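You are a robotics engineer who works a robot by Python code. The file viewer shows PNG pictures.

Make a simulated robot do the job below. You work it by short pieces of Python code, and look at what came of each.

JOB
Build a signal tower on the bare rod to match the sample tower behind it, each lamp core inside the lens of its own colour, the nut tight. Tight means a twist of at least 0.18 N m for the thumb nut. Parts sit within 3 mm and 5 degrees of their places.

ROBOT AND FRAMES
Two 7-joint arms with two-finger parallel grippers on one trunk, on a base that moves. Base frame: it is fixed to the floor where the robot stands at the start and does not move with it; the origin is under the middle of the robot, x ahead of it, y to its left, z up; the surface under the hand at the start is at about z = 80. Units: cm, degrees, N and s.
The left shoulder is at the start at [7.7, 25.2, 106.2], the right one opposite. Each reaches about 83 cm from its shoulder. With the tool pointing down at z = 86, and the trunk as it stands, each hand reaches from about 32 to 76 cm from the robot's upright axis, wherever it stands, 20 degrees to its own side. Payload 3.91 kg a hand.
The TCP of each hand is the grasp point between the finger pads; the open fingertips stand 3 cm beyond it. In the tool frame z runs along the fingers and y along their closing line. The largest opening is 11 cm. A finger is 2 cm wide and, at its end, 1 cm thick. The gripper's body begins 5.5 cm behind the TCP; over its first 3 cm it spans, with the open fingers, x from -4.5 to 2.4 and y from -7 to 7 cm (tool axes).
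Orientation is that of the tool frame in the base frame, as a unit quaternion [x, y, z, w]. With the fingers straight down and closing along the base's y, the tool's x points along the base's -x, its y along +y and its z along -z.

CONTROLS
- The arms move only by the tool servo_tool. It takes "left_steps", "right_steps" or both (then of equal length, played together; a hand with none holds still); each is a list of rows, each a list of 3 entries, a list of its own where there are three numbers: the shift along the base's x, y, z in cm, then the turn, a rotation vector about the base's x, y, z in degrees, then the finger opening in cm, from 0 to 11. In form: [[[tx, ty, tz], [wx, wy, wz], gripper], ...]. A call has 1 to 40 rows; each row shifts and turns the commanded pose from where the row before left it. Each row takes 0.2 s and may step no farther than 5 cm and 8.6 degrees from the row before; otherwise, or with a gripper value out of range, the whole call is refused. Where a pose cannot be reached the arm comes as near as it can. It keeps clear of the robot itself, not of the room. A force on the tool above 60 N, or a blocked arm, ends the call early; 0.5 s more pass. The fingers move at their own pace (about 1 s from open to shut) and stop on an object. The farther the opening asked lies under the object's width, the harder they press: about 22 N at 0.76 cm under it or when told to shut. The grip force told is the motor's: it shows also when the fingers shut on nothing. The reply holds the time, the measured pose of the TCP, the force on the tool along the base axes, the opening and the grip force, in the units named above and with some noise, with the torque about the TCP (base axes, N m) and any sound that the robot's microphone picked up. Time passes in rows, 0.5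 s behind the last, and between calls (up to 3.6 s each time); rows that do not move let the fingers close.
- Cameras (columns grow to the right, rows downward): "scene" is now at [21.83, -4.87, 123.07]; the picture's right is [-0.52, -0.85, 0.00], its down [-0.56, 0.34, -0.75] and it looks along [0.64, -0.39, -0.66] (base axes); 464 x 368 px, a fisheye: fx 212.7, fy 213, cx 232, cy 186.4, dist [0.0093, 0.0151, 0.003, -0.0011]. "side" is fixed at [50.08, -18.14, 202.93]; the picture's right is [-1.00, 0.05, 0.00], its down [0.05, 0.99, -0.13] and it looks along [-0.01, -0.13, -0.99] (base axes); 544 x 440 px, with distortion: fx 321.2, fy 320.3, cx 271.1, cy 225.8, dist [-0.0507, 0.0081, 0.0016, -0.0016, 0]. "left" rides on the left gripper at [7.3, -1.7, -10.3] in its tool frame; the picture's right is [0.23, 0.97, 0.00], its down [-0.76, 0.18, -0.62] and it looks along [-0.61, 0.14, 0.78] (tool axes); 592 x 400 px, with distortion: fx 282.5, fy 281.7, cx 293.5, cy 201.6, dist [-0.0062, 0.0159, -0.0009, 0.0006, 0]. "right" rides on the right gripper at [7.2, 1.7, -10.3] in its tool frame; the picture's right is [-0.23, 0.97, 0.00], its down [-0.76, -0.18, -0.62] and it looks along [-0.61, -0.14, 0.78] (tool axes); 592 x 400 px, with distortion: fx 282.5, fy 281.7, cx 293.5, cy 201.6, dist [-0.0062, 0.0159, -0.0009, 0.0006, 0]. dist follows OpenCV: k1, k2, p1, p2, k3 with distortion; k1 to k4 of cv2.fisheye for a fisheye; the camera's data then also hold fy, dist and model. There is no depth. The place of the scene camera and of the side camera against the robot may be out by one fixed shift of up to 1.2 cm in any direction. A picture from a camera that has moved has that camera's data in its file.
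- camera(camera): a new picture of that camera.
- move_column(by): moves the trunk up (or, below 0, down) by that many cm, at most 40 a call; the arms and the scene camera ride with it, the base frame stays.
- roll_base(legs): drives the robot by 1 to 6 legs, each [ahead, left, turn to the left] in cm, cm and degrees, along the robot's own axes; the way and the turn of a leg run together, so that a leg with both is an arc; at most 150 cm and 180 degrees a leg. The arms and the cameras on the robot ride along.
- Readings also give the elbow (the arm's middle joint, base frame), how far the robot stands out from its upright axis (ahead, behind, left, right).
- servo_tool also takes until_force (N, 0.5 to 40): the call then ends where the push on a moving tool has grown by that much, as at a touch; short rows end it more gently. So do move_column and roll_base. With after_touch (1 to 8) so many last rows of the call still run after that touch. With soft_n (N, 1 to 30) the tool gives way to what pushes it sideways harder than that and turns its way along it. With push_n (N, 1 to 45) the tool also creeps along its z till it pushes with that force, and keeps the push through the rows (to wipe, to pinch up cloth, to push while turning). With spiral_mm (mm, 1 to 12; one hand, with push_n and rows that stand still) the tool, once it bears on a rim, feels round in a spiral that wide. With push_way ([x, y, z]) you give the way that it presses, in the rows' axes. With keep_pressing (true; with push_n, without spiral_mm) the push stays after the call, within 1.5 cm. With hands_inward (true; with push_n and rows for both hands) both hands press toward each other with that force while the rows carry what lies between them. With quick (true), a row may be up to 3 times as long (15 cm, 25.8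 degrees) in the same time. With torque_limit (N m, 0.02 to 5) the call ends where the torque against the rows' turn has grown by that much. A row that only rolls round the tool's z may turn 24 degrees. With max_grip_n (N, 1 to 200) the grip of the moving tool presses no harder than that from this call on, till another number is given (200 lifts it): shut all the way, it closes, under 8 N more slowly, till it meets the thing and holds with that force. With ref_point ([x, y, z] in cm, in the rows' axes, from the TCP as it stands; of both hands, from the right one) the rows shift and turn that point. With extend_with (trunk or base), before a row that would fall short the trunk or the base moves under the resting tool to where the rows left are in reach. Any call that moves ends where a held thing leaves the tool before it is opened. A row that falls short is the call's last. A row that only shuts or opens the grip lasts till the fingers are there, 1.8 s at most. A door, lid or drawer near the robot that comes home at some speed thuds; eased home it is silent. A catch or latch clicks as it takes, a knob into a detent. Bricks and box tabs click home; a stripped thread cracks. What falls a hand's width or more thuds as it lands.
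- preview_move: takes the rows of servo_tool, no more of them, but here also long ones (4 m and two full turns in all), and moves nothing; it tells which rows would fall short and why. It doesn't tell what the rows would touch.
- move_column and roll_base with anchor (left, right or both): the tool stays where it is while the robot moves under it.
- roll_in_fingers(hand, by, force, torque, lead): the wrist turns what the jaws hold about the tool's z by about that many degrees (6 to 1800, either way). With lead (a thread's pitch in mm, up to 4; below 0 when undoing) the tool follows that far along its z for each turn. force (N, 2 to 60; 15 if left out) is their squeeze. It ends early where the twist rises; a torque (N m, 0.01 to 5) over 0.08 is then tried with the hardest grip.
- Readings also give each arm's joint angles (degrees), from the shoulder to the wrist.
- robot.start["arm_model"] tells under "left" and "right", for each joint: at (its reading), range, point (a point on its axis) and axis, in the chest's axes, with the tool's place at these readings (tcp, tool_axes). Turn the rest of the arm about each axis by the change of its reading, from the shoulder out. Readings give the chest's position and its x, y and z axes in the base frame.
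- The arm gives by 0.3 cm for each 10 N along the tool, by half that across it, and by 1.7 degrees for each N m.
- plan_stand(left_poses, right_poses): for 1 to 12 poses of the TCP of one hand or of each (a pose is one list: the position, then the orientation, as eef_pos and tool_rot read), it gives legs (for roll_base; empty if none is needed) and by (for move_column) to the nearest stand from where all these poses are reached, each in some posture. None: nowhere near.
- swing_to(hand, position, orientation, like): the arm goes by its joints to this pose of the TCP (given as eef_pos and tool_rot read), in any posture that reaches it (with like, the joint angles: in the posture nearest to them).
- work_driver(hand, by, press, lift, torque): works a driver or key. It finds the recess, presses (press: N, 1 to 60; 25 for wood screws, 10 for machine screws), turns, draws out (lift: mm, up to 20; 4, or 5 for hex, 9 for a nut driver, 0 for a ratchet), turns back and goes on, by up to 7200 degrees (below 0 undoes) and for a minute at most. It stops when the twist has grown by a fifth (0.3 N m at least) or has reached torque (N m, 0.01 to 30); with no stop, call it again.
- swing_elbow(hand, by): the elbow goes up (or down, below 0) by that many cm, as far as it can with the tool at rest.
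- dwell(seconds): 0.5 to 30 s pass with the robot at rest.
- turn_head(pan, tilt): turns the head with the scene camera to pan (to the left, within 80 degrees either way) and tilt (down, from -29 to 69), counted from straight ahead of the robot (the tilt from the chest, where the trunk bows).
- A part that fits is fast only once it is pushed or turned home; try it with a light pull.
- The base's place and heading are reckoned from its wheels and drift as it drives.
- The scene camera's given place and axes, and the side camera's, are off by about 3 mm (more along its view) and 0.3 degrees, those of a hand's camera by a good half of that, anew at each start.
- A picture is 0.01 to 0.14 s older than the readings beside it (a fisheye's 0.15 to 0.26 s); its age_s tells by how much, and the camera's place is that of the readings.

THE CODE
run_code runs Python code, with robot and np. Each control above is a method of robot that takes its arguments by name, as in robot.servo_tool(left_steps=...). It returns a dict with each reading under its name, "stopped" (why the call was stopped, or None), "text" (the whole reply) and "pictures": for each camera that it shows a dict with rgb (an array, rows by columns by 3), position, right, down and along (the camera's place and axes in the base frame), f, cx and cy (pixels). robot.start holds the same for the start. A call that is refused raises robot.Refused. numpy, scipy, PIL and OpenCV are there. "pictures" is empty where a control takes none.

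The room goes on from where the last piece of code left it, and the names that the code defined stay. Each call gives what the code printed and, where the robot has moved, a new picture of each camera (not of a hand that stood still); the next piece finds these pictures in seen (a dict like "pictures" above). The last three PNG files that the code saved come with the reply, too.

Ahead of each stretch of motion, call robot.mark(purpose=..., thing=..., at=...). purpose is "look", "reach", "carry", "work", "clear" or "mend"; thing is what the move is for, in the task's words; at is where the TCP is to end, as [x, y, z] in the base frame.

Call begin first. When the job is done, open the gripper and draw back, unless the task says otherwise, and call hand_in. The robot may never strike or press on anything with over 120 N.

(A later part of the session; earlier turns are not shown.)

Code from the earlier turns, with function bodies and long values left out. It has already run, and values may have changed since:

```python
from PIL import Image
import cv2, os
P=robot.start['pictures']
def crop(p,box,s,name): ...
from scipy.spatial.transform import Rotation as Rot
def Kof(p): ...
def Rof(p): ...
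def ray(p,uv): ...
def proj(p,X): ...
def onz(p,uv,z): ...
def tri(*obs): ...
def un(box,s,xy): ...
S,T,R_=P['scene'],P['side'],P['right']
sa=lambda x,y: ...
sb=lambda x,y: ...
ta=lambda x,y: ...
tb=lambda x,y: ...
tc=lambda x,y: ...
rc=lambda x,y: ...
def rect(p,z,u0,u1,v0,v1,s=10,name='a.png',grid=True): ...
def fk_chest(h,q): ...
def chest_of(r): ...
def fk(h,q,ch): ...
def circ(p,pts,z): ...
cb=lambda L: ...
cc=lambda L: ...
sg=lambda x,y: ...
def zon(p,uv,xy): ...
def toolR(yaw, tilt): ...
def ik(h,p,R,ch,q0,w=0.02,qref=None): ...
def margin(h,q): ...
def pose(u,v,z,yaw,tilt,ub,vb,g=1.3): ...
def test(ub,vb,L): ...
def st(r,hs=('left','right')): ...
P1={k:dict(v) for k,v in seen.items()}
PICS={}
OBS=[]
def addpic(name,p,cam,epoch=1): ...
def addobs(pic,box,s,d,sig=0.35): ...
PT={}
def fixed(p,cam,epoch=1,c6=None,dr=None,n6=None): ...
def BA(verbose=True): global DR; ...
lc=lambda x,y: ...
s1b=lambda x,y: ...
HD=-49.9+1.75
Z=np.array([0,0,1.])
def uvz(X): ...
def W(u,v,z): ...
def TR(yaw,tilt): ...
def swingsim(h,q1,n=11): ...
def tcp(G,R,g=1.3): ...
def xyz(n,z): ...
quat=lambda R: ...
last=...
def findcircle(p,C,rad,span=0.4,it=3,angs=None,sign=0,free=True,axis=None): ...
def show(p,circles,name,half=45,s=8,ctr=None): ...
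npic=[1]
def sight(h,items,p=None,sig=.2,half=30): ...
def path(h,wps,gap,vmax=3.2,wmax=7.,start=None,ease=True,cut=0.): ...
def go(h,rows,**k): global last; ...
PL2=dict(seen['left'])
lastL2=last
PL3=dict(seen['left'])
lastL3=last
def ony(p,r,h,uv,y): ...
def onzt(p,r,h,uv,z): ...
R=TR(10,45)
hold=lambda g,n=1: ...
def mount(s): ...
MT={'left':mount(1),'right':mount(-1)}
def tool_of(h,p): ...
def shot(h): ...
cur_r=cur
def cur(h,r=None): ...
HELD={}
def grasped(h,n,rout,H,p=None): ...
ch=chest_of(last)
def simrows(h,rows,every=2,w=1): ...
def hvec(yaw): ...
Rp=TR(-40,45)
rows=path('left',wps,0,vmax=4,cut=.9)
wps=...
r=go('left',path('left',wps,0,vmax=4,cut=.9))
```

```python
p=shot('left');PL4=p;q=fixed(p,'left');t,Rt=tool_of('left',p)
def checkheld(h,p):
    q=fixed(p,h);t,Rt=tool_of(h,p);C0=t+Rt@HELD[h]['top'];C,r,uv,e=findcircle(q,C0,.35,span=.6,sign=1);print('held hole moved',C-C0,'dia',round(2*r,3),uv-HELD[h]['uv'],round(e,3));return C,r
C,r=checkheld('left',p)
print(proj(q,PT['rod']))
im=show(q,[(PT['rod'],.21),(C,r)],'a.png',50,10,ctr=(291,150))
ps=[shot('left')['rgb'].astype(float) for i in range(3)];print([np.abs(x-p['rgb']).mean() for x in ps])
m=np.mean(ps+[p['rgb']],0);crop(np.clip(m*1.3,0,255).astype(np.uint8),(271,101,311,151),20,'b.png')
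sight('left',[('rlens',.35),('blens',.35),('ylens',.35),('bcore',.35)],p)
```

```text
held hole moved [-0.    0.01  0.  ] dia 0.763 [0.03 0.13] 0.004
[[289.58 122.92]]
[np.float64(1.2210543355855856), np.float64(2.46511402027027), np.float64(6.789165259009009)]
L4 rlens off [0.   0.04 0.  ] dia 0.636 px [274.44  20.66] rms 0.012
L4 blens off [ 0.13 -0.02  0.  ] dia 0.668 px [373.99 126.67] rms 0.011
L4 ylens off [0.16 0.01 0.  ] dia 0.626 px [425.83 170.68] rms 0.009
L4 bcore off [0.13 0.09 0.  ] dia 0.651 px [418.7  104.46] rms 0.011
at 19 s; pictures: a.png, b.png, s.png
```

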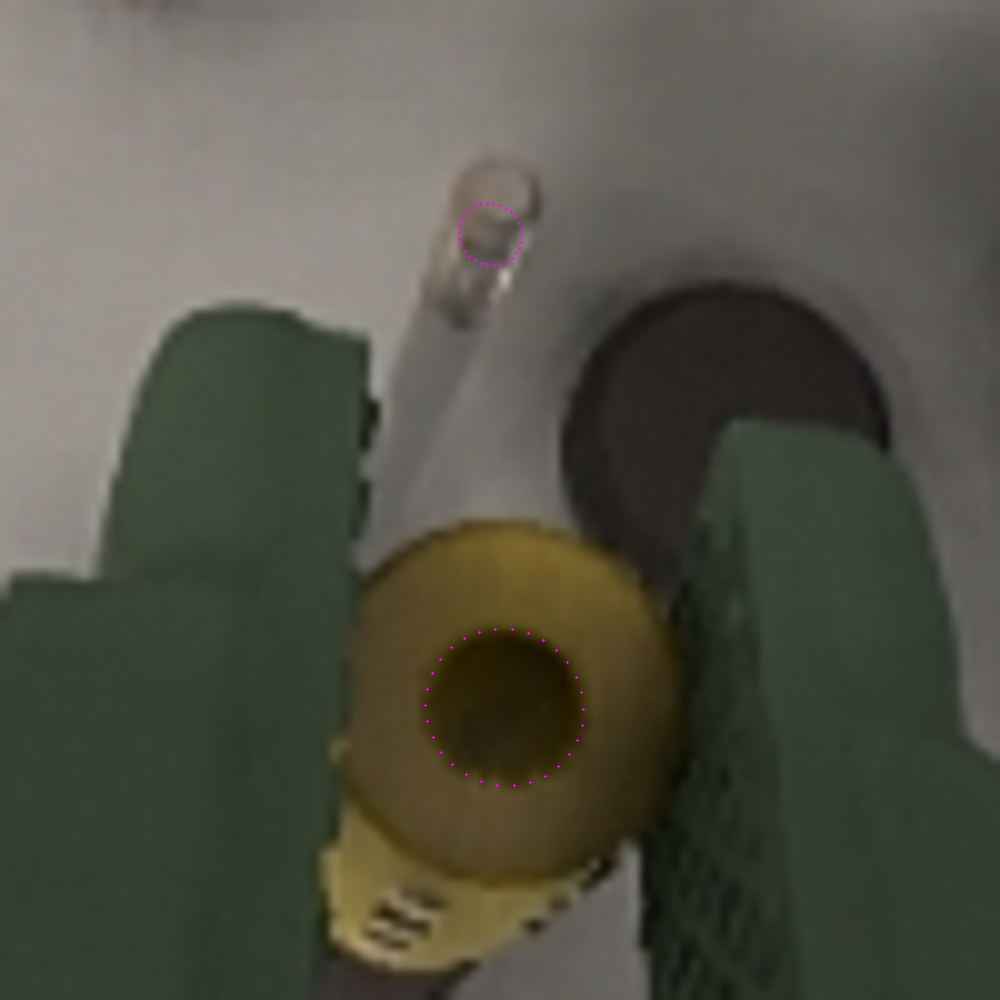

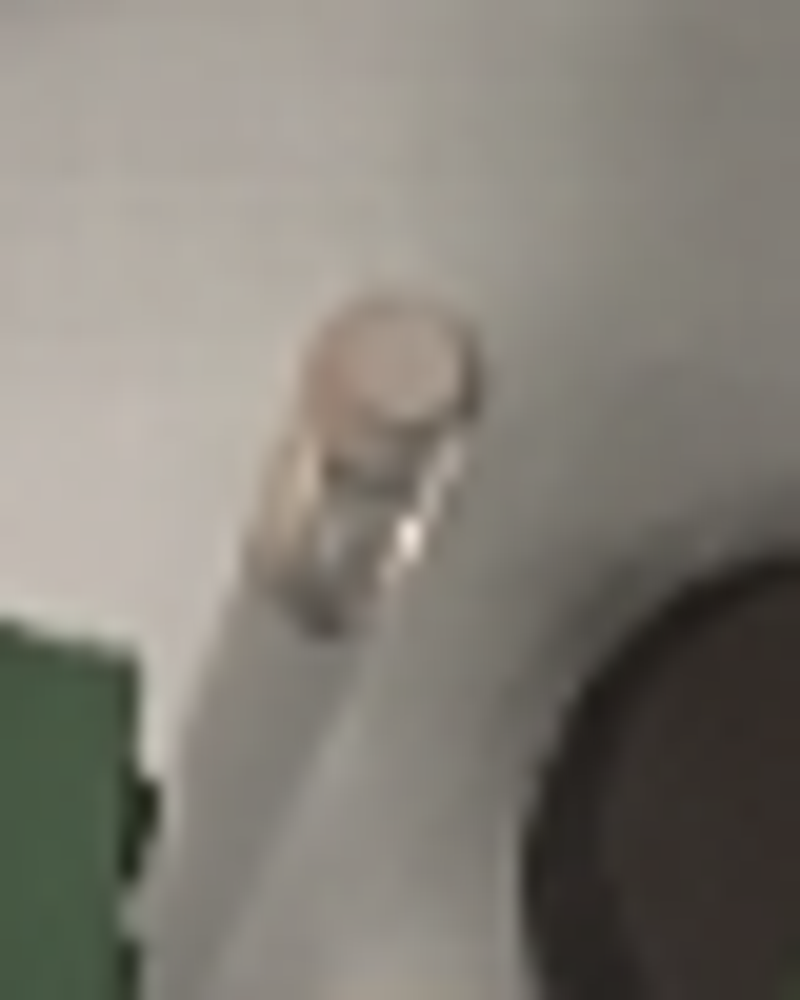

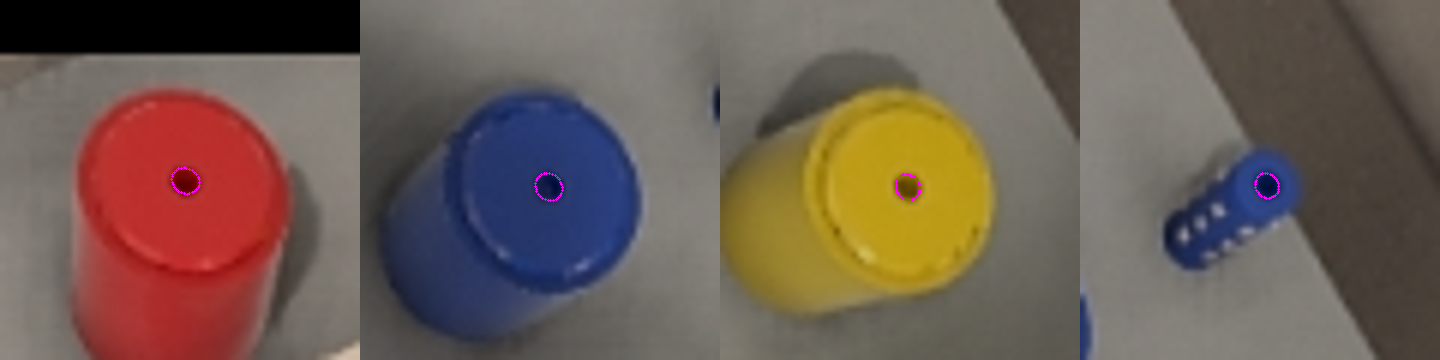

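```python
addobs('L4',(271,101),20,dict(rod=(400,362)),.25)
OBS[:]=[(a,b,c,(1.2 if b=='rod' and a in('S0','S1','T') else d)) for a,b,c,d in OBS]
BA()
s2=shot('scene');crop(s2,(255,105,315,175),14,'a.png')
def drawrod(pic,box,s,name):
    v=PICS[pic];q=fixed(v['p'],v['cam'],v['epoch']);im=np.array(Image.fromarray(q['rgb']).crop(box).resize(((box[2]-box[0])*s,(box[3]-box[1])*s),Image.BICUBIC))
    for z in [PT['rod'][2],102,100,96,92,88,84.5]:
        u=(proj(q,xyz('rod',z))[0]-box[:2]+.5)*s-.5;cv2.circle(im,(int(u[0]),int(u[1])),2,(255,0,255),-1)
    Image.fromarray(im).save(name)
drawrod('S1',(255,130,305,230),10,'b.png');drawrod('R0',(270,0,400,50),10,'c.png')
```

```text
bcore   [ 18.94 -69.12  83.56] sd [0.06 0.09 0.14] u,v -32.0 64.1
blens   [ 25.82 -63.21  84.69] sd [0.05 0.09 0.14] u,v -22.9 64.3
cap     [ 33.21 -59.92  81.45] sd [0.08 0.09 0.16] u,v -15.2 66.8
gcore   [ 21.01 -43.8   83.56] sd [0.08 0.11 0.14] u,v -13.6 46.6
glens   [ 55.33 -24.46  84.7 ] sd [0.04 0.05 0.14] u,v 24.9 55.1
nut     [ 23.13 -49.02  81.63] sd [0.09 0.22 0.36] u,v -15.5 51.9
rcore   [ 82.9  -22.06  83.56] sd [0.09 0.07 0.14] u,v 47.0 71.7
rlens   [ 42.61 -74.37  84.7 ] sd [0.06 0.11 0.14] u,v -17.9 83.8
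rod     [ 39.06 -53.03 103.46] sd [0.04 0.07 0.16] u,v -6.3 65.6
samp    [ 29.54 -77.55 103.62] sd [0.09 0.21 0.18] u,v -29.7 77.5
wcore   [ 44.22 -41.54  83.56] sd [0.05 0.07 0.14] u,v 5.2 60.4
wlens   [ 51.99 -34.79  84.69] sd [0.05 0.06 0.14] u,v 15.5 60.6
ycore   [69.83  2.11 83.56] sd [0.06 0.05 0.14] u,v 53.4 45.0
ylens   [ 16.98 -58.8   84.69] sd [0.06 0.08 0.14] u,v -26.6 55.1
left [ 0.08  0.1   0.13 -0.09  0.08 -0.09]
right [-0.01  0.03  0.05 -0.02  0.07  0.03]
scene0 [ 0.51 -0.01  0.08 -0.19 -0.   -0.01]
scene1 [ 0.54 -0.04  0.2  -0.05 -0.04  0.03]
side [ 0.23 -0.5   0.39 -0.1   0.02  0.04]
drift [-0.04 -0.37  1.86] chi2 37.1 dof 88 {'S0': 0.88, 'R0': 0.14, 'T': 0.76, 'S1': 1.52, 'L1': 0.08, 'R1': 0.11, 'L2': 0.16, 'L3': 0.12, 'L4': 0.12}
at 19 s; pictures: a.png, b.png, c.png
```

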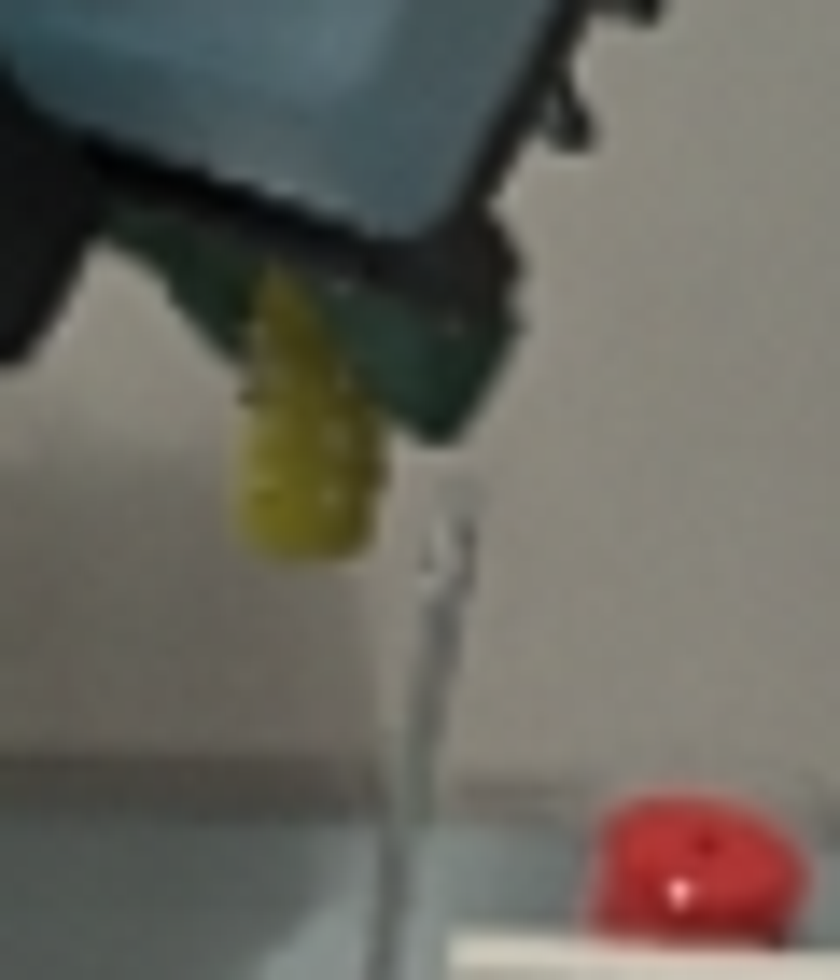

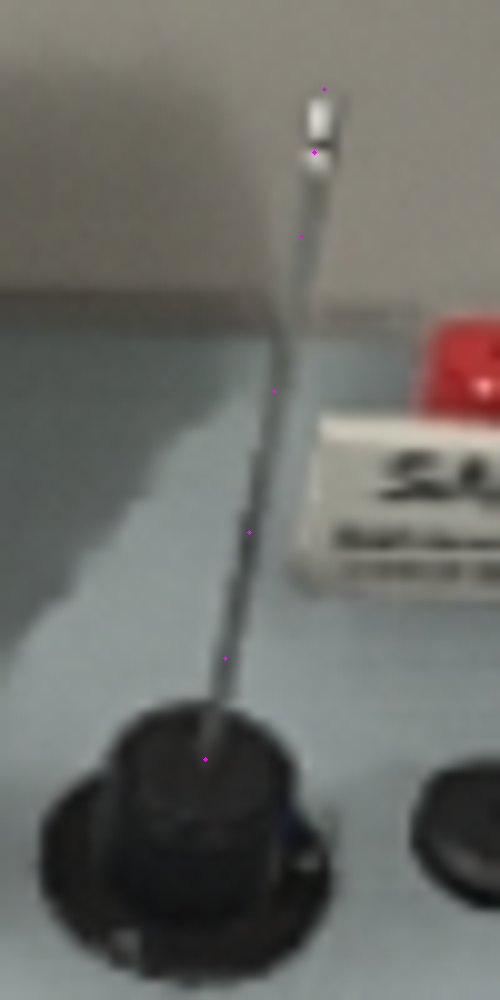

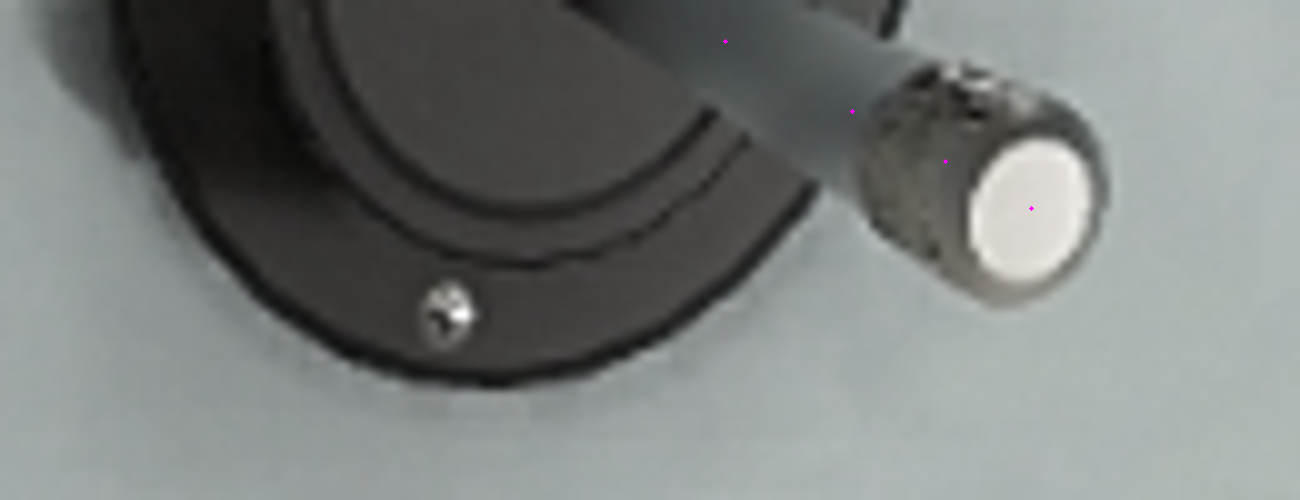

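```python
HELD['left']['top0']=HELD['left']['top'].copy()
def retop(h,zt):
    # held hole along its pixel ray with today's calibration; zt: its height over the TCP along 'up'
    p=shot(h);t,Rt=tool_of(h,p);o,d=ray(fixed(p,h),HELD[h]['uv']);o=Rt.T@(o-t);d=Rt.T@d;up=HELD[h]['up']
    HELD[h]['top']=o+d*(zt-o@up)/(d@up)
retop('left',HELD['left']['top0']@HELD['left']['up']+(PT['ycore'][2]-83.59));print(HELD['left']['top'])
def placeR(h,Rn):
    v=Rn@HELD[h]['up'];ax=np.cross(v,Z);return Rot.from_rotvec(ax).as_matrix()@Rn
def placeP(h,Rr,ztop,off=(0,0)):return np.r_[PT['rod'][:2]+off,ztop]-Rr@HELD[h]['top']
def heldpose(h,verbose=True):
    t,Rt=cur(h);top=t+Rt@HELD[h]['top'];up=Rt@HELD[h]['up'];bot=top-HELD[h]['H']*up
    if verbose:print('top-rod',np.round(top[:2]-PT['rod'][:2],3),'z',round(top[2],2),'| bottom-rod',np.round(bot[:2]-PT['rod'][:2],3),'z',round(bot[2],2),'| lean',np.degrees(up[:2]))
    return top,bot
heldpose('left')
Rp=placeR('left',TR(-40,45));zt=PT['rod'][2]+3.5+.5
r=go('left',path('left',[(placeP('left',Rp,zt),Rp)],0,vmax=1.5));heldpose('left')
```

```text
[ 0.   -0.03  1.26]
top-rod [-0.19  4.41] z 107.82 | bottom-rod [-0.23  4.39] z 104.32 | lean [0.6  0.28]
t 20.4 stopped: None
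left p [ 39.12 -52.06 108.46] F [0.8, 0.2, -0.2] T [0.02, 0.03, 0.0] gap 1.68 grip 22.0 q [ 125    8  -66   85 -116   78   35] elb [52.29, -14.42, 109.39]
top-rod [0.07 0.01] z 107.74 | bottom-rod [0.08 0.  ] z 104.24 | lean [-0.16  0.15]
at 20 s; pictures: scene, left, side
```

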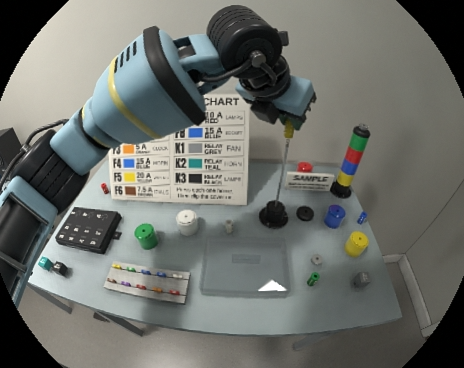

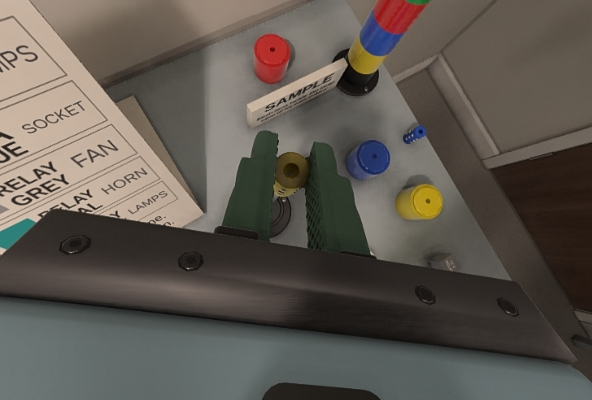

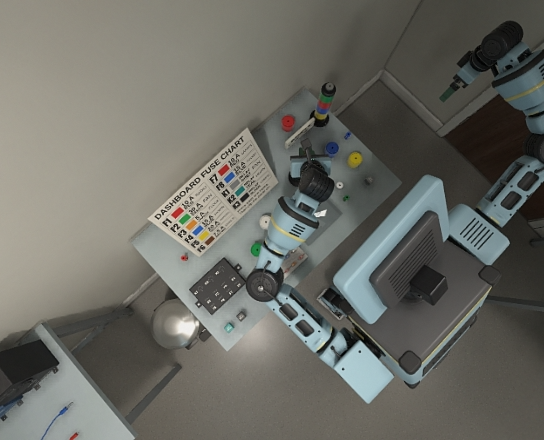

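```python
p=shot('left');q=fixed(p,'left')
q2=dict(q);q2['rgb']=np.clip(q['rgb'].astype(float)*2.2,0,255).astype(np.uint8)
show(q2,[(xyz('rod',84.4),2.05),(xyz('rod',84.1),2.5),(xyz('rod',80.7),4.0)],'a.png',36,14,ctr=(282,205))
s2=shot('scene');crop(s2,(265,105,315,175),14,'b.png')
```

```text
at 20 s; pictures: a.png, b.png
```

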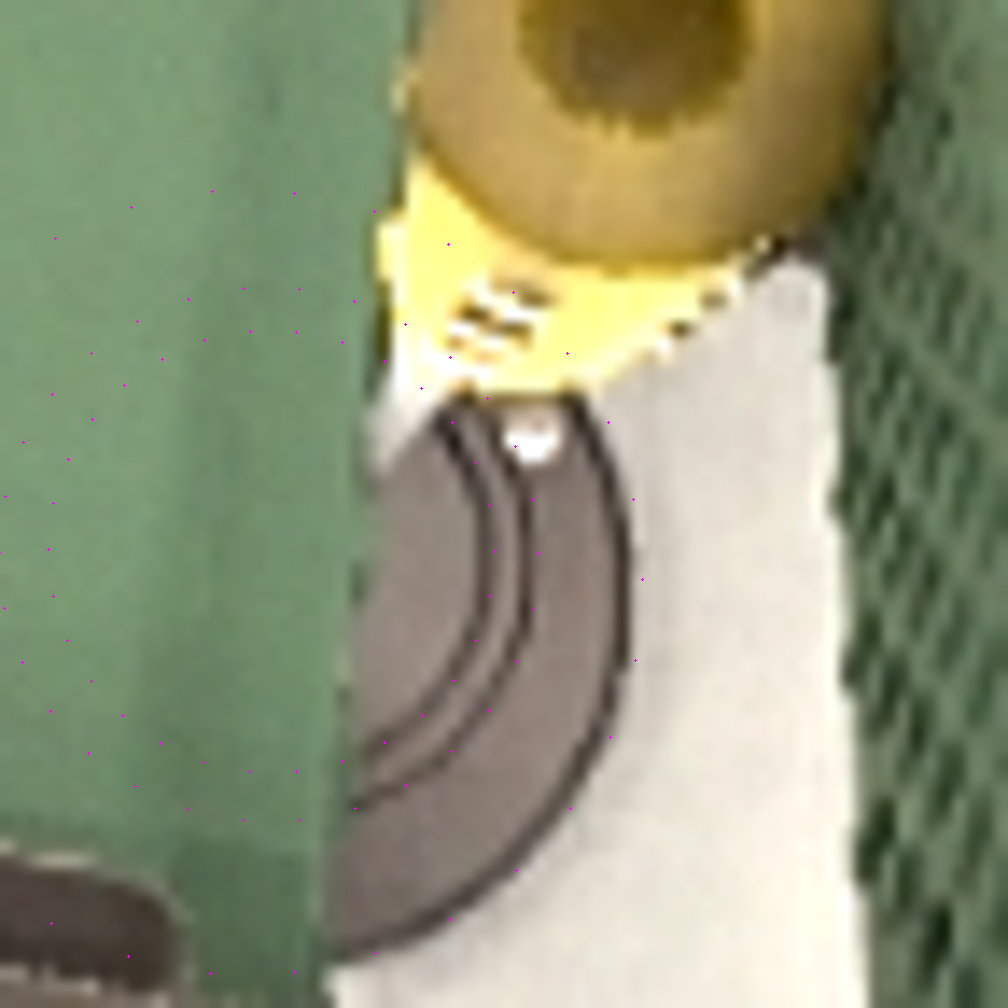

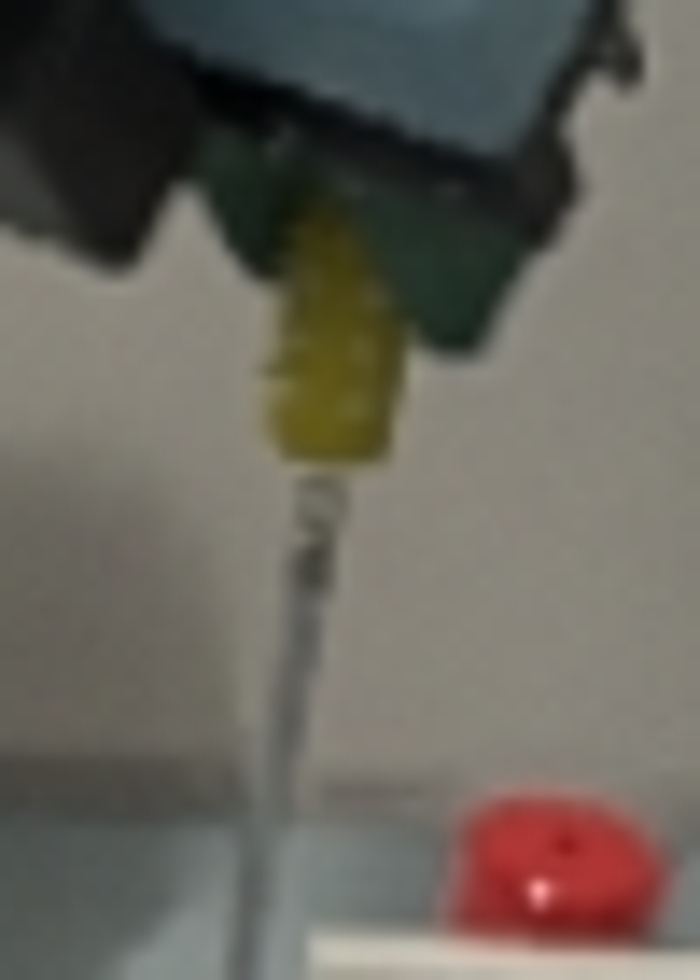

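```python
rows=[[[-.04,0,-.3],[0,0,0],0]]+[[[0,0,-.25],[0,0,0],0]]*6+[[[0,0,-.45],[0,0,0],0]]*6
r=go('left',rows,until_force=4);heldpose('left')
```

```text
t 23.5 stopped: None
left p [ 39.01 -51.94 104.01] F [0.8, 0.0, 0.1] T [-0.03, 0.02, 0.02] gap 1.68 grip 21.6 q [ 121    9  -69   89 -120   75   37] elb [52.89, -13.54, 106.3]
top-rod [-0.06  0.17] z 103.06 | bottom-rod [-0.06  0.15] z 99.56 | lean [-0.07  0.21]
at 24 s; pictures: scene, left, side
```

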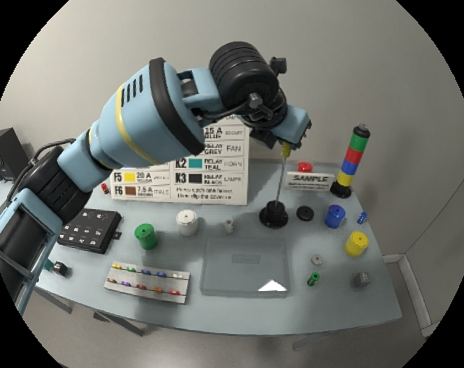

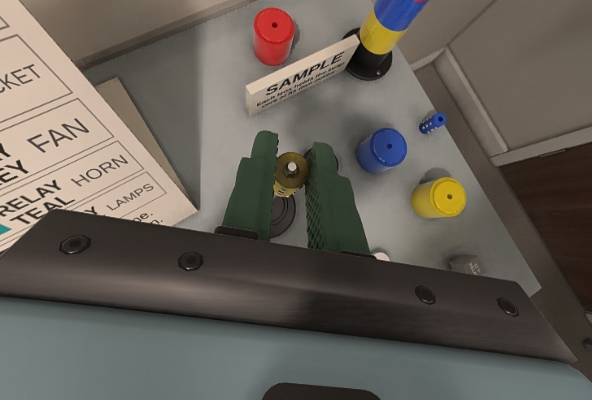

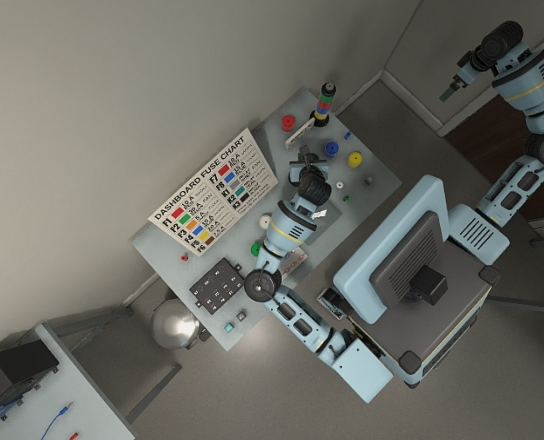

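```python
p=shot('left');q=fixed(p,'left');print(tool_of('left',p)[0],last['left_eef_pos'])
C,r_,uv,e=findcircle(q,onz(q,(291.5,167),PT['rod'][2]),.21,span=.5,sign=-1);print(C-PT['rod'],2*r_,uv,e)
t,Rt=tool_of('left',p);top=t+Rt@HELD['left']['top']
C2,r2,uv2,e2=findcircle(q,top,.89,span=.2);print(C2-top,2*r2,e2)
show(q,[(C,r_),(top,.35),(C2,r2)],'a.png',26,16)
for i in range(3):print(shot('left')['position'])
```

```text
[ 38.93 -51.97 103.95] [39.01, -51.94, 104.01]
[-0.01  0.07  0.  ] 0.3964070721397894 [291.57 166.14] 0.0046261042654356845
[-0.01 -0.02  0.  ] 1.8008981157779083 0.009415078405490274
[ 40.47 -49.72 116.36]
[ 40.47 -49.72 116.36]
[ 40.47 -49.72 116.36]
at 24 s; pictures: a.png
```

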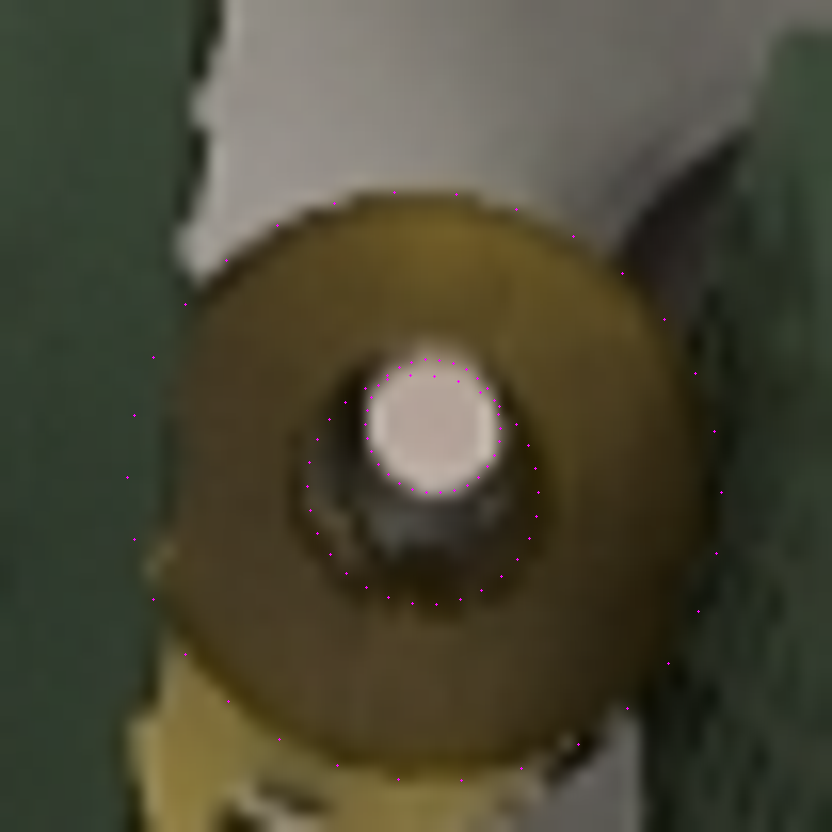

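```python
npic[0]+=1;nm='L%d'%npic[0];addpic(nm,p,'left');OBS.append((nm,'rod',uv,.25))
def down(h,dz,corr=(0,0),step=.5,last_step=.2,slow=1.2,gap=0):
    n=int(np.ceil((dz-slow)/step));rows=[[[corr[0]/2*(i<2),corr[1]/2*(i<2),-(dz-slow)/n],[0,0,0],gap] for i in range(n)]
    m=int(round(slow/last_step));return rows+[[[0,0,-slow/m],[0,0,0],gap]]*m
rows=down('left',99.56-84.35+.6,(.04,-.08));print(len(rows))
r=go('left',rows,until_force=5);heldpose('left')
```

```text
36
t 31.2 stopped: stopped in row 36 (left hand): the force on the tool changed by as much as was asked; the commanded pose now lies on the row's line, as far along as the tool got
left p [ 39.03 -52.04  88.78] F [-0.1, 0.6, 0.4] T [0.0, 0.02, 0.02] gap 1.68 grip 22.3 q [ 107   12  -78   92 -133   64   41] elb [52.95, -11.9, 97.89]
  > stopped in row 36 (left hand): the force on the tool changed by as much as was asked; the commanded pose now lies on the row's line, as far along as the tool got
top-rod [ 0.03 -0.04] z 87.85 | bottom-rod [ 0.04 -0.06] z 84.35 | lean [-0.18  0.18]
at 31 s; pictures: scene, left, side
```

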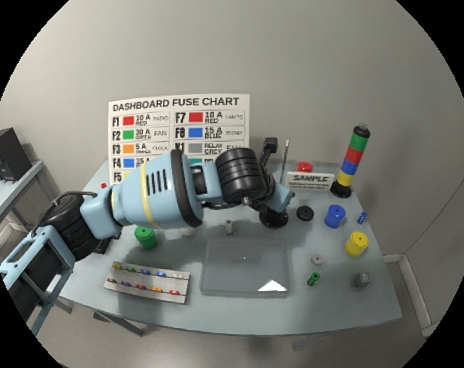

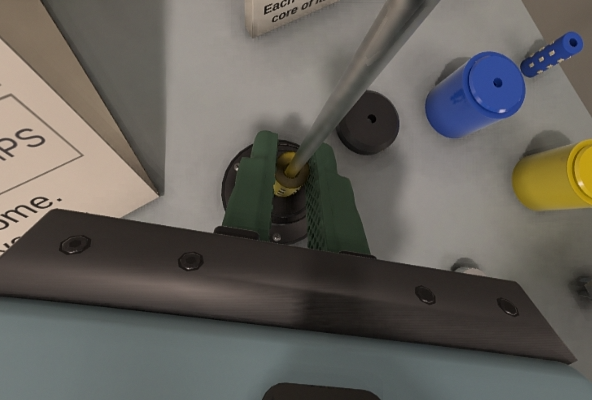

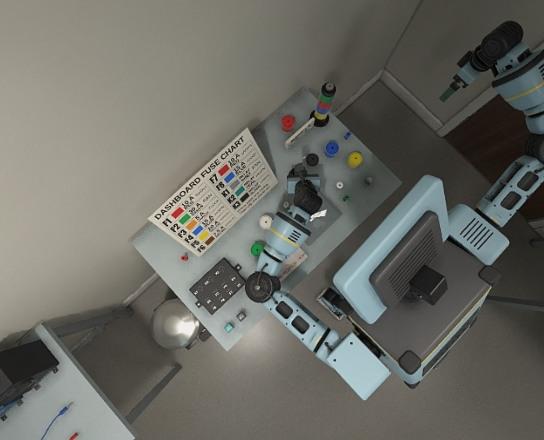

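```python
sight('left',[('blens',.35),('bcore',.35),('cap',.35)]);BA()
X,e=tri((fixed(PL2,'left'),(415.3,51.5)),(fixed(P1['left'],'left'),lc(557,773)));print('chart corner',uvz(X),e)
o,d=ray(fixed(PL2,'left'),(427,0));X2=tri((fixed(S,'scene0',0),(207.5,82)),(fixed(T,'side',0),tb(167,108)))[0];print('chart top',uvz(X2))
ch=chest_of(last);t0,R0=cur('left');Rr=TR(-15,45)
wps=[(t0-4.5*hvec(-40)+1.5*Z,R0),(tcp(W(12,54,95),TR(-35,45)),TR(-35,45)),(tcp(W(40,62,95),TR(-20,45)),TR(-20,45)),(tcp(xyz('rcore',92),Rr)-1*hvec(-15),Rr)]
rows=hold(3.2)+path('left',wps,3.2,vmax=4,cut=.7);simrows('left',rows);print(robot.preview_move(left_steps=rows)['text'])
```

```text
L6 blens off [ 0.12 -0.06  0.  ] dia 0.684 px [497.37  82.15] rms 0.005
L6 bcore off [ 0.1  -0.06  0.  ] dia 0.661 px [572.88  42.1 ] rms 0.007
L6 cap off [ 0.01 -0.08  0.  ] dia 0.676 px [371.43 118.25] rms 0.008
bcore   [ 18.97 -69.18  83.5 ] sd [0.05 0.08 0.13] u,v -32.0 64.2
blens   [ 25.86 -63.27  84.62] sd [0.04 0.07 0.14] u,v -22.9 64.4
cap     [ 33.19 -59.98  81.43] sd [0.04 0.07 0.15] u,v -15.3 66.8
gcore   [ 21.03 -43.83  83.51] sd [0.08 0.1  0.13] u,v -13.6 46.7
glens   [ 55.35 -24.47  84.63] sd [0.04 0.05 0.14] u,v 24.9 55.2
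nut     [ 23.15 -49.06  81.57] sd [0.09 0.21 0.36] u,v -15.5 52.0
rcore   [ 82.89 -22.07  83.51] sd [0.09 0.07 0.14] u,v 47.0 71.7
rlens   [ 42.64 -74.42  84.63] sd [0.05 0.1  0.14] u,v -17.9 83.9
rod     [ 39.05 -53.   103.5 ] sd [0.04 0.06 0.14] u,v -6.3 65.5
samp    [ 29.57 -77.58 103.59] sd [0.09 0.21 0.17] u,v -29.7 77.5
wcore   [ 44.23 -41.53  83.51] sd [0.04 0.06 0.13] u,v 5.2 60.4
wlens   [ 52.   -34.78  84.63] sd [0.04 0.06 0.14] u,v 15.5 60.6
ycore   [69.84  2.08 83.51] sd [0.05 0.04 0.13] u,v 53.4 45.0
ylens   [ 17.01 -58.85  84.63] sd [0.05 0.07 0.14] u,v -26.6 55.2
left [ 0.1   0.1   0.2  -0.04  0.05 -0.07]
right [ 0.03  0.03  0.07 -0.06 -0.01 -0.03]
scene0 [ 0.5  -0.02  0.16 -0.21  0.02 -0.04]
scene1 [ 0.51 -0.03  0.24 -0.07 -0.02  0.01]
side [ 0.19 -0.46  0.44 -0.07  0.02  0.01]
drift [-0.06 -0.34  1.86] chi2 48.9 dof 96 {'S0': 1.07, 'R0': 0.12, 'T': 0.7, 'S1': 1.73, 'L1': 0.07, 'R1': 0.16, 'L2': 0.18, 'L3': 0.13, 'L4': 0.26, 'L5': 0.18, 'L6': 0.1}
chart corner [42.83 68.2  80.92] [0.0, 0.0]
chart top [ 43.13  83.48 106.27]
0 tcp [-5.8 64.9 88.7] wrist [  3.  54. 102.] elb [32. 44. 98.] [ 107.   12.  -78.   91. -133.   64.   41.] 0.0 0.0
2 tcp [-1.9 61.1 90.6] wrist [  7.  51. 104.] elb [36. 44. 98.] [ 107.   19.  -76.  105. -133.   69.   45.] 0.0 0.0
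4 tcp [ 4.4 57.6 92.9] wrist [ 12.  47. 106.] elb [42. 42. 99.] [ 108.   30.  -74.  119. -130.   73.   49.] 0.0 0.0
6 tcp [10.7 54.3 95.2] wrist [ 18.  43. 109.] elb [ 48.  38. 101.] [ 108.   42.  -70.  130. -125.   75.   50.] 0.0 0.0
8 tcp [17.6 54.7 95.9] wrist [ 25.  43. 109.] elb [ 53.  34. 102.] [ 108.   54.  -67.  133. -120.   72.   46.] 0.0 0.0
10 tcp [24.8 56.7 95.9] wrist [ 31.  45. 109.] elb [ 56.  29. 103.] [ 106.   64.  -65.  129. -115.   66.   37.] 0.0 0.0
12 tcp [32.1 58.8 95.9] wrist [ 38.  47. 109.] elb [ 58.  25. 104.] [ 105.   72.  -64.  123. -109.   60.   28.] 0.0 0.0
14 tcp [39.2 61.  95.8] wrist [ 44.  48. 109.] elb [ 59.  22. 104.] [ 104.   77.  -63.  114. -104.   56.   19.] 0.0 0.0
16 tcp [44.3 66.  94.3] wrist [ 48.  53. 108.] elb [ 59.  24. 103.] [ 103.   72.  -64.  100. -101.   54.   10.] 0.0 0.0
18 tcp [47.5 69.9 92.9] wrist [ 51.  57. 106.] elb [ 57.  27. 102.] [ 104.   67.  -64.   88. -100.   53.    3.] 0.0 0.0
every row is in reach
at 31 s; pictures: scene, side, s.png
```

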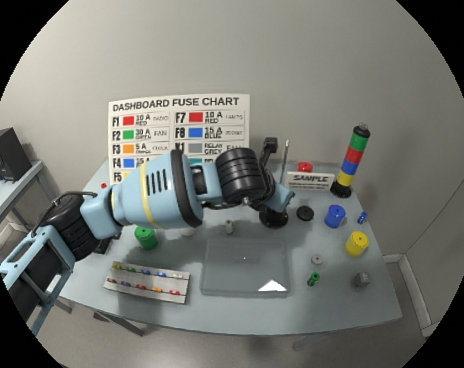

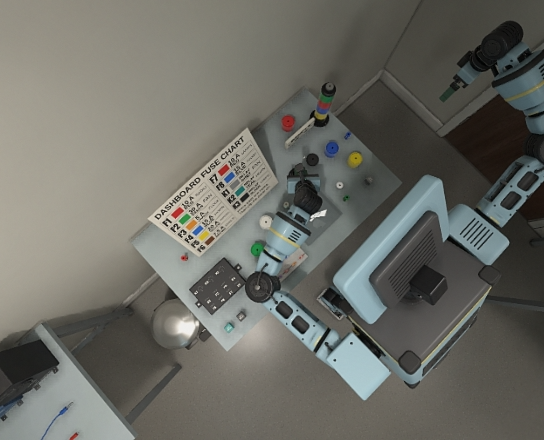

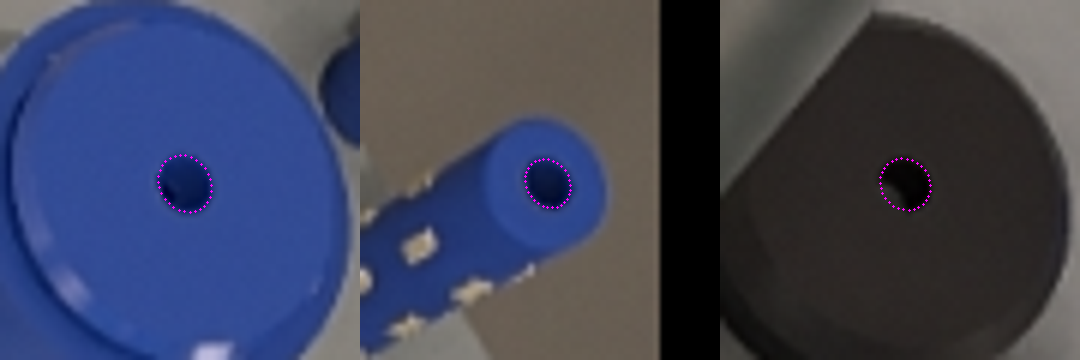

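```python
robot.mark(purpose='clear',thing='yellow lamp core',at=wps[0][0].round(1).tolist())
r=go('left',hold(3.2)+path('left',wps[:1],3.2,vmax=3))
robot.mark(purpose='reach',thing='red lamp core',at=wps[-1][0].round(1).tolist())
r=go('left',path('left',wps[1:],3.2,vmax=4,cut=.7))
sight('left',[('rcore',.35)],shot('left'));BA(False);print(PT['rcore'])
ch=chest_of(last)
Ry=TR(15,45);pre=tcp(xyz('ylens',97),Ry)
for seed in ([60,60,-30,120,-130,60,20],[80,70,-50,120,-130,50,20],[100,80,-70,120,-130,50,20]):
    q,e,er=ik('right',pre,Ry,ch,seed,w=1);print(q.round(),round(e,2),round(er,2),uvz(fk('right',q,ch)[2][3]))
    q2=q
    for G,RR in [(xyz('ylens',83),Ry),(xyz('rod',108),TR(25,45)),(xyz('rod',87),TR(25,45)),(xyz('bcore',82.6),TR(0,45))]:
        q2,e,er=ik('right',tcp(G,RR),RR,ch,q2,w=1);print('     ',q2.round(),round(e,2),round(er,2),uvz(fk('right',q2,ch)[2][3]))
qR,e,er=ik('right',pre,Ry,ch,[80,70,-50,120,-130,50,20],w=1);swingsim('right',qR)
```

```text
t 32.7 stopped: None
left p [ 38.76 -47.63  90.27] F [-0.1, -0.4, 0.0] T [0.02, 0.0, 0.0] gap 3.15 grip 0.0 q [ 107   18  -76  104 -134   68   45] elb [55.35, -8.91, 98.09]
t 36.4 stopped: None
left p [ 81.97 -20.55  92.77] F [-1.3, -1.1, 0.4] T [0.02, -0.01, 0.01] gap 3.15 grip 0.1 q [ 102   67  -63   87 -100   53    2] elb [60.66, 18.05, 102.46]
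L7 rcore off [-0.04 -0.02  0.  ] dia 0.756 px [275.5  181.03] rms 0.008
[ 82.85 -22.07  83.52]
[  74.   65.  -23.  135. -119.   83.   39.] 0.12 0.12 [-52.46  25.23  96.91]
      [  52.   66.  -30.  133. -140.   65.   41.] 0.12 0.15 [-52.67  20.62  93.29]
      [ 109.   22.  -42.  105. -127.   99.   35.] 0.21 0.22 [-33.44  44.03 101.09]
      [  85.   29.  -52.  110. -144.   79.   36.] 0.08 0.11 [-36.83  38.07  89.58]
      [  69.   60.  -41.  115. -143.   67.   47.] 0.13 0.11 [-50.7   25.76  93.08]
[  90.   73.  -44.  135. -116.   74.   44.] 0.12 0.12 [-54.15  23.91 102.1 ]
      [  72.   74.  -53.  133. -141.   58.   51.] 0.12 0.16 [-54.13  21.84  98.53]
      [ 117.   29.  -55.  105. -119.   90.   41.] 0.2 0.22 [-36.69  43.18 105.4 ]
      [  95.   34.  -65.  110. -139.   72.   45.] 0.08 0.11 [-39.25  39.3   94.31]
      [  84.   66.  -62.  115. -142.   61.   56.] 0.1 0.1 [-52.11  26.57  97.73]
[ 108.   77.  -64.  135. -115.   68.   47.] 0.11 0.12 [-54.64  23.26 105.14]
      [  90.   76.  -74.  133. -142.   54.   56.] 0.12 0.17 [-54.48  22.61 101.42]
      [ 126.   33.  -67.  105. -113.   82.   45.] 0.19 0.22 [-38.62  42.09 109.49]
      [ 105.   37.  -77.  110. -136.   66.   52.] 0.08 0.13 [-40.41  40.13  98.54]
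      [  97.   68.  -77.  115. -141.   57.   61.] 0.08 0.09 [-52.51  27.15 100.49]
0.0 tip [-55.  48. 110.] wrist [-55.  48. 132.] elbow [-51.  19. 124.] off line 0.0
0.1 tip [-64.  52. 109.] wrist [-57.  47. 129.] elbow [-52.  17. 122.] off line 8.5
0.2 tip [-70.  56. 112.] wrist [-57.  45. 126.] elbow [-54.  15. 119.] off line 14.2
0.3 tip [-70.  61. 116.] wrist [-56.  45. 122.] elbow [-55.  14. 116.] off line 16.4
0.4 tip [-63.  64. 120.] wrist [-54.  44. 119.] elbow [-56.  14. 114.] off line 16.2
0.5 tip [-52.  66. 120.] wrist [-52.  44. 116.] elbow [-56.  14. 111.] off line 16.3
0.6 tip [-39.  64. 117.] wrist [-48.  45. 114.] elbow [-56.  15. 108.] off line 15.1
0.7 tip [-29.  61. 111.] wrist [-44.  44. 113.] elbow [-56.  17. 106.] off line 11.3
0.8 tip [-24.  57. 103.] wrist [-40.  44. 112.] elbow [-56.  19. 104.] off line 6.1
0.9 tip [-24.  56.  97.] wrist [-35.  43. 111.] elbow [-55.  21. 103.] off line 2.1
1.0 tip [-26.  56.  96.] wrist [-30.  41. 111.] elbow [-54.  24. 102.] off line 0.0
at 36 s; pictures: scene, left, side, s.png
```

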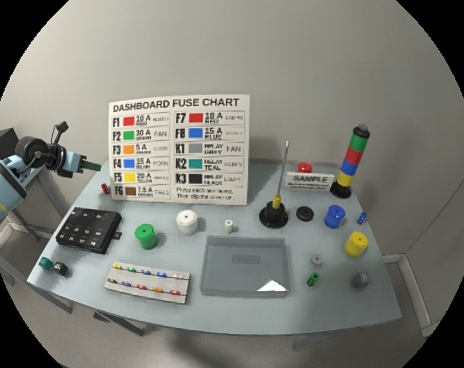

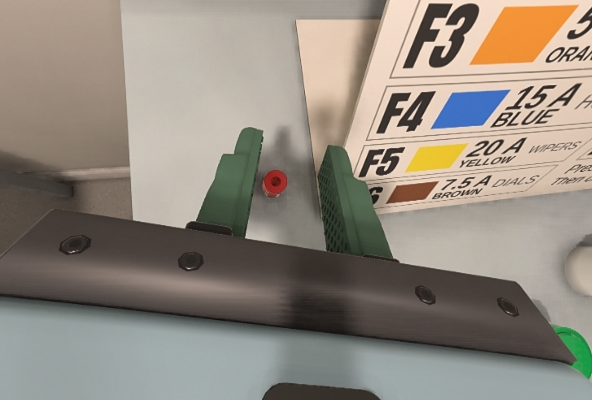

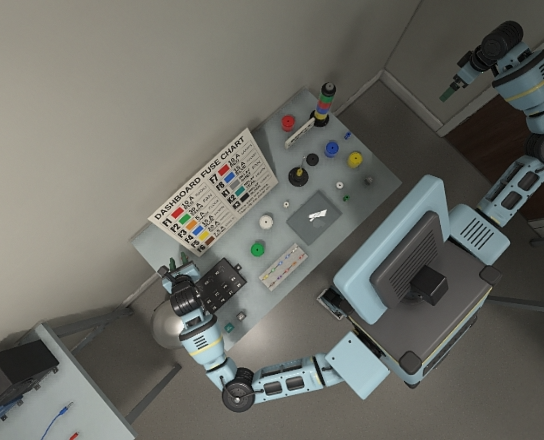

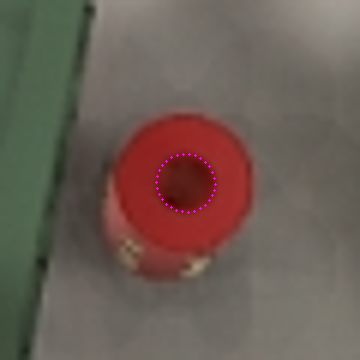

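```python
qR,e,er=ik('right',pre,Ry,ch,[100,75,-55,135,-115,70,45],w=1)
robot.mark(purpose='reach',thing='yellow lens',at=tcp(xyz('ylens',83.1),Ry).round(1).tolist())
try:
    r=robot.swing_to(hand='right',position=pre.tolist(),orientation=quat(Ry),like=qR.round(1).tolist());last=r;st(r)
    PR2=shot('right');q=fixed(PR2,'right');print({n:proj(q,PT[n])[0] for n in PT})
except robot.Refused as e: print('refused',e)
```

```text
t 43.1 stopped: None
left p [ 81.97 -20.46  92.75] F [-0.2, -0.5, -0.3] T [0.02, -0.02, -0.02] gap 3.15 grip 0.1 q [ 103   67  -64   87 -100   53    3] elb [60.66, 18.05, 102.46]
right p [ 16.19 -58.37  97.95] F [0.0, 1.1, -1.0] T [0.06, -0.01, 0.0] gap 10.99 grip 0.2 q [  96   75  -50  135 -115   73   45] elb [-24.72, -53.83, 103.26]
{'bcore': array([383.71, 108.76]), 'blens': array([287.96,  99.47]), 'cap': array([228.78,  89.74]), 'gcore': array([182.12, 270.89]), 'glens': array([-120.61,  161.17]), 'nut': array([214.26, 220.95]), 'rcore': array([-244.48,   21.11]), 'rlens': array([258.8 , -84.78]), 'rod': array([-328.43, -240.46]), 'samp': array([  597.75, -1478.47]), 'wcore': array([ 47.52, 130.63]), 'wlens': array([-40.44, 121.07]), 'ycore': array([-364.42,  226.86]), 'ylens': array([316.92, 196.94])}
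at 43 s; pictures: scene, right, side
```

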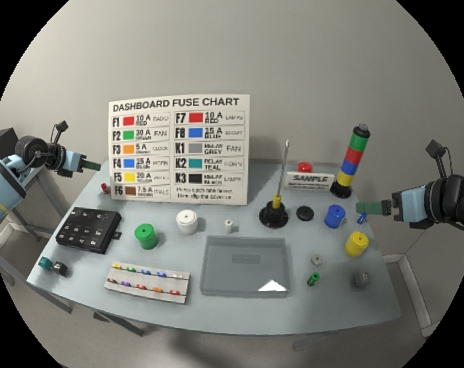

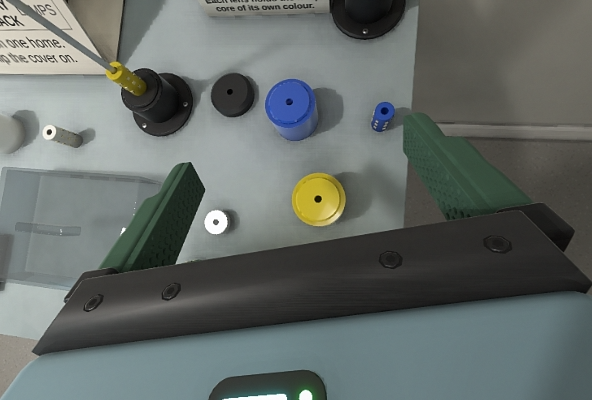

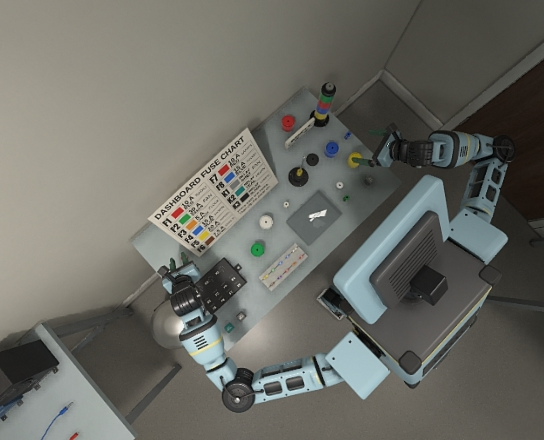

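```python
sight('right',[('ylens',.35,(318,199)),('blens',.35,(289.3,101.5)),('bcore',.35,(384.5,110.5)),('cap',.35,(230.5,91.5)),('wcore',.35,(49,132.5)),('nut',.3,(215.5,222))],PR2,half=20);BA()
crop(PR2,(190,195,245,250),14,'a.png');crop(PR2,(200,65,265,125),14,'b.png')
```

```text
R8 ylens off [-0.16  0.06  0.  ] dia 0.658 px [317.61 198.66] rms 0.008
R8 blens off [-0.21  0.08  0.  ] dia 0.666 px [288.82 101.48] rms 0.01
R8 bcore off [-0.15  0.09  0.  ] dia 0.691 px [384.15 110.48] rms 0.008
R8 cap off [-0.19  0.08  0.  ] dia 0.672 px [229.37  91.34] rms 0.008
R8 wcore off [-0.23 -0.05  0.  ] dia 0.659 px [ 48.89 131.73] rms 0.009
R8 nut off [-0.15 -0.03  0.  ] dia 0.605 px [215.3  221.75] rms 0.009
bcore   [ 18.94 -69.16  83.46] sd [0.03 0.04 0.1 ] u,v -32.0 64.2
blens   [ 25.82 -63.26  84.57] sd [0.03 0.04 0.09] u,v -23.0 64.3
cap     [ 33.17 -59.97  81.38] sd [0.03 0.04 0.1 ] u,v -15.3 66.8
gcore   [ 21.01 -43.82  83.46] sd [0.08 0.09 0.1 ] u,v -13.6 46.7
glens   [ 55.34 -24.48  84.58] sd [0.04 0.04 0.1 ] u,v 24.9 55.2
nut     [ 23.15 -49.09  81.49] sd [0.05 0.05 0.13] u,v -15.5 52.0
rcore   [ 82.85 -22.09  83.47] sd [0.05 0.04 0.1 ] u,v 47.0 71.7
rlens   [ 42.61 -74.44  84.58] sd [0.04 0.06 0.1 ] u,v -17.9 83.9
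rod     [ 39.04 -53.01 103.42] sd [0.04 0.05 0.12] u,v -6.3 65.5
samp    [ 29.54 -77.58 103.53] sd [0.08 0.2  0.15] u,v -29.8 77.5
wcore   [ 44.22 -41.56  83.47] sd [0.04 0.05 0.1 ] u,v 5.2 60.5
wlens   [ 52.   -34.81  84.58] sd [0.04 0.04 0.1 ] u,v 15.5 60.6
ycore   [69.84  2.08 83.46] sd [0.04 0.04 0.1 ] u,v 53.4 45.1
ylens   [ 16.98 -58.83  84.58] sd [0.03 0.04 0.1 ] u,v -26.6 55.1
left [ 0.11  0.12  0.24 -0.01  0.05 -0.05]
right [ 0.01 -0.07  0.04 -0.08 -0.03 -0.  ]
scene0 [ 0.54  0.06  0.13 -0.21  0.03 -0.01]
scene1 [ 0.53  0.01  0.27 -0.07 -0.01  0.03]
side [ 0.25 -0.46  0.5  -0.07  0.04  0.04]
drift [ 0.01 -0.34  1.86] chi2 55.2 dof 110 {'S0': 0.98, 'R0': 0.12, 'T': 0.67, 'S1': 1.61, 'L1': 0.13, 'R1': 0.15, 'L2': 0.19, 'L3': 0.16, 'L4': 0.25, 'L5': 0.18, 'L6': 0.14, 'L7': 0.02, 'R8': 0.14}
at 43 s; pictures: s.png, a.png, b.png
```

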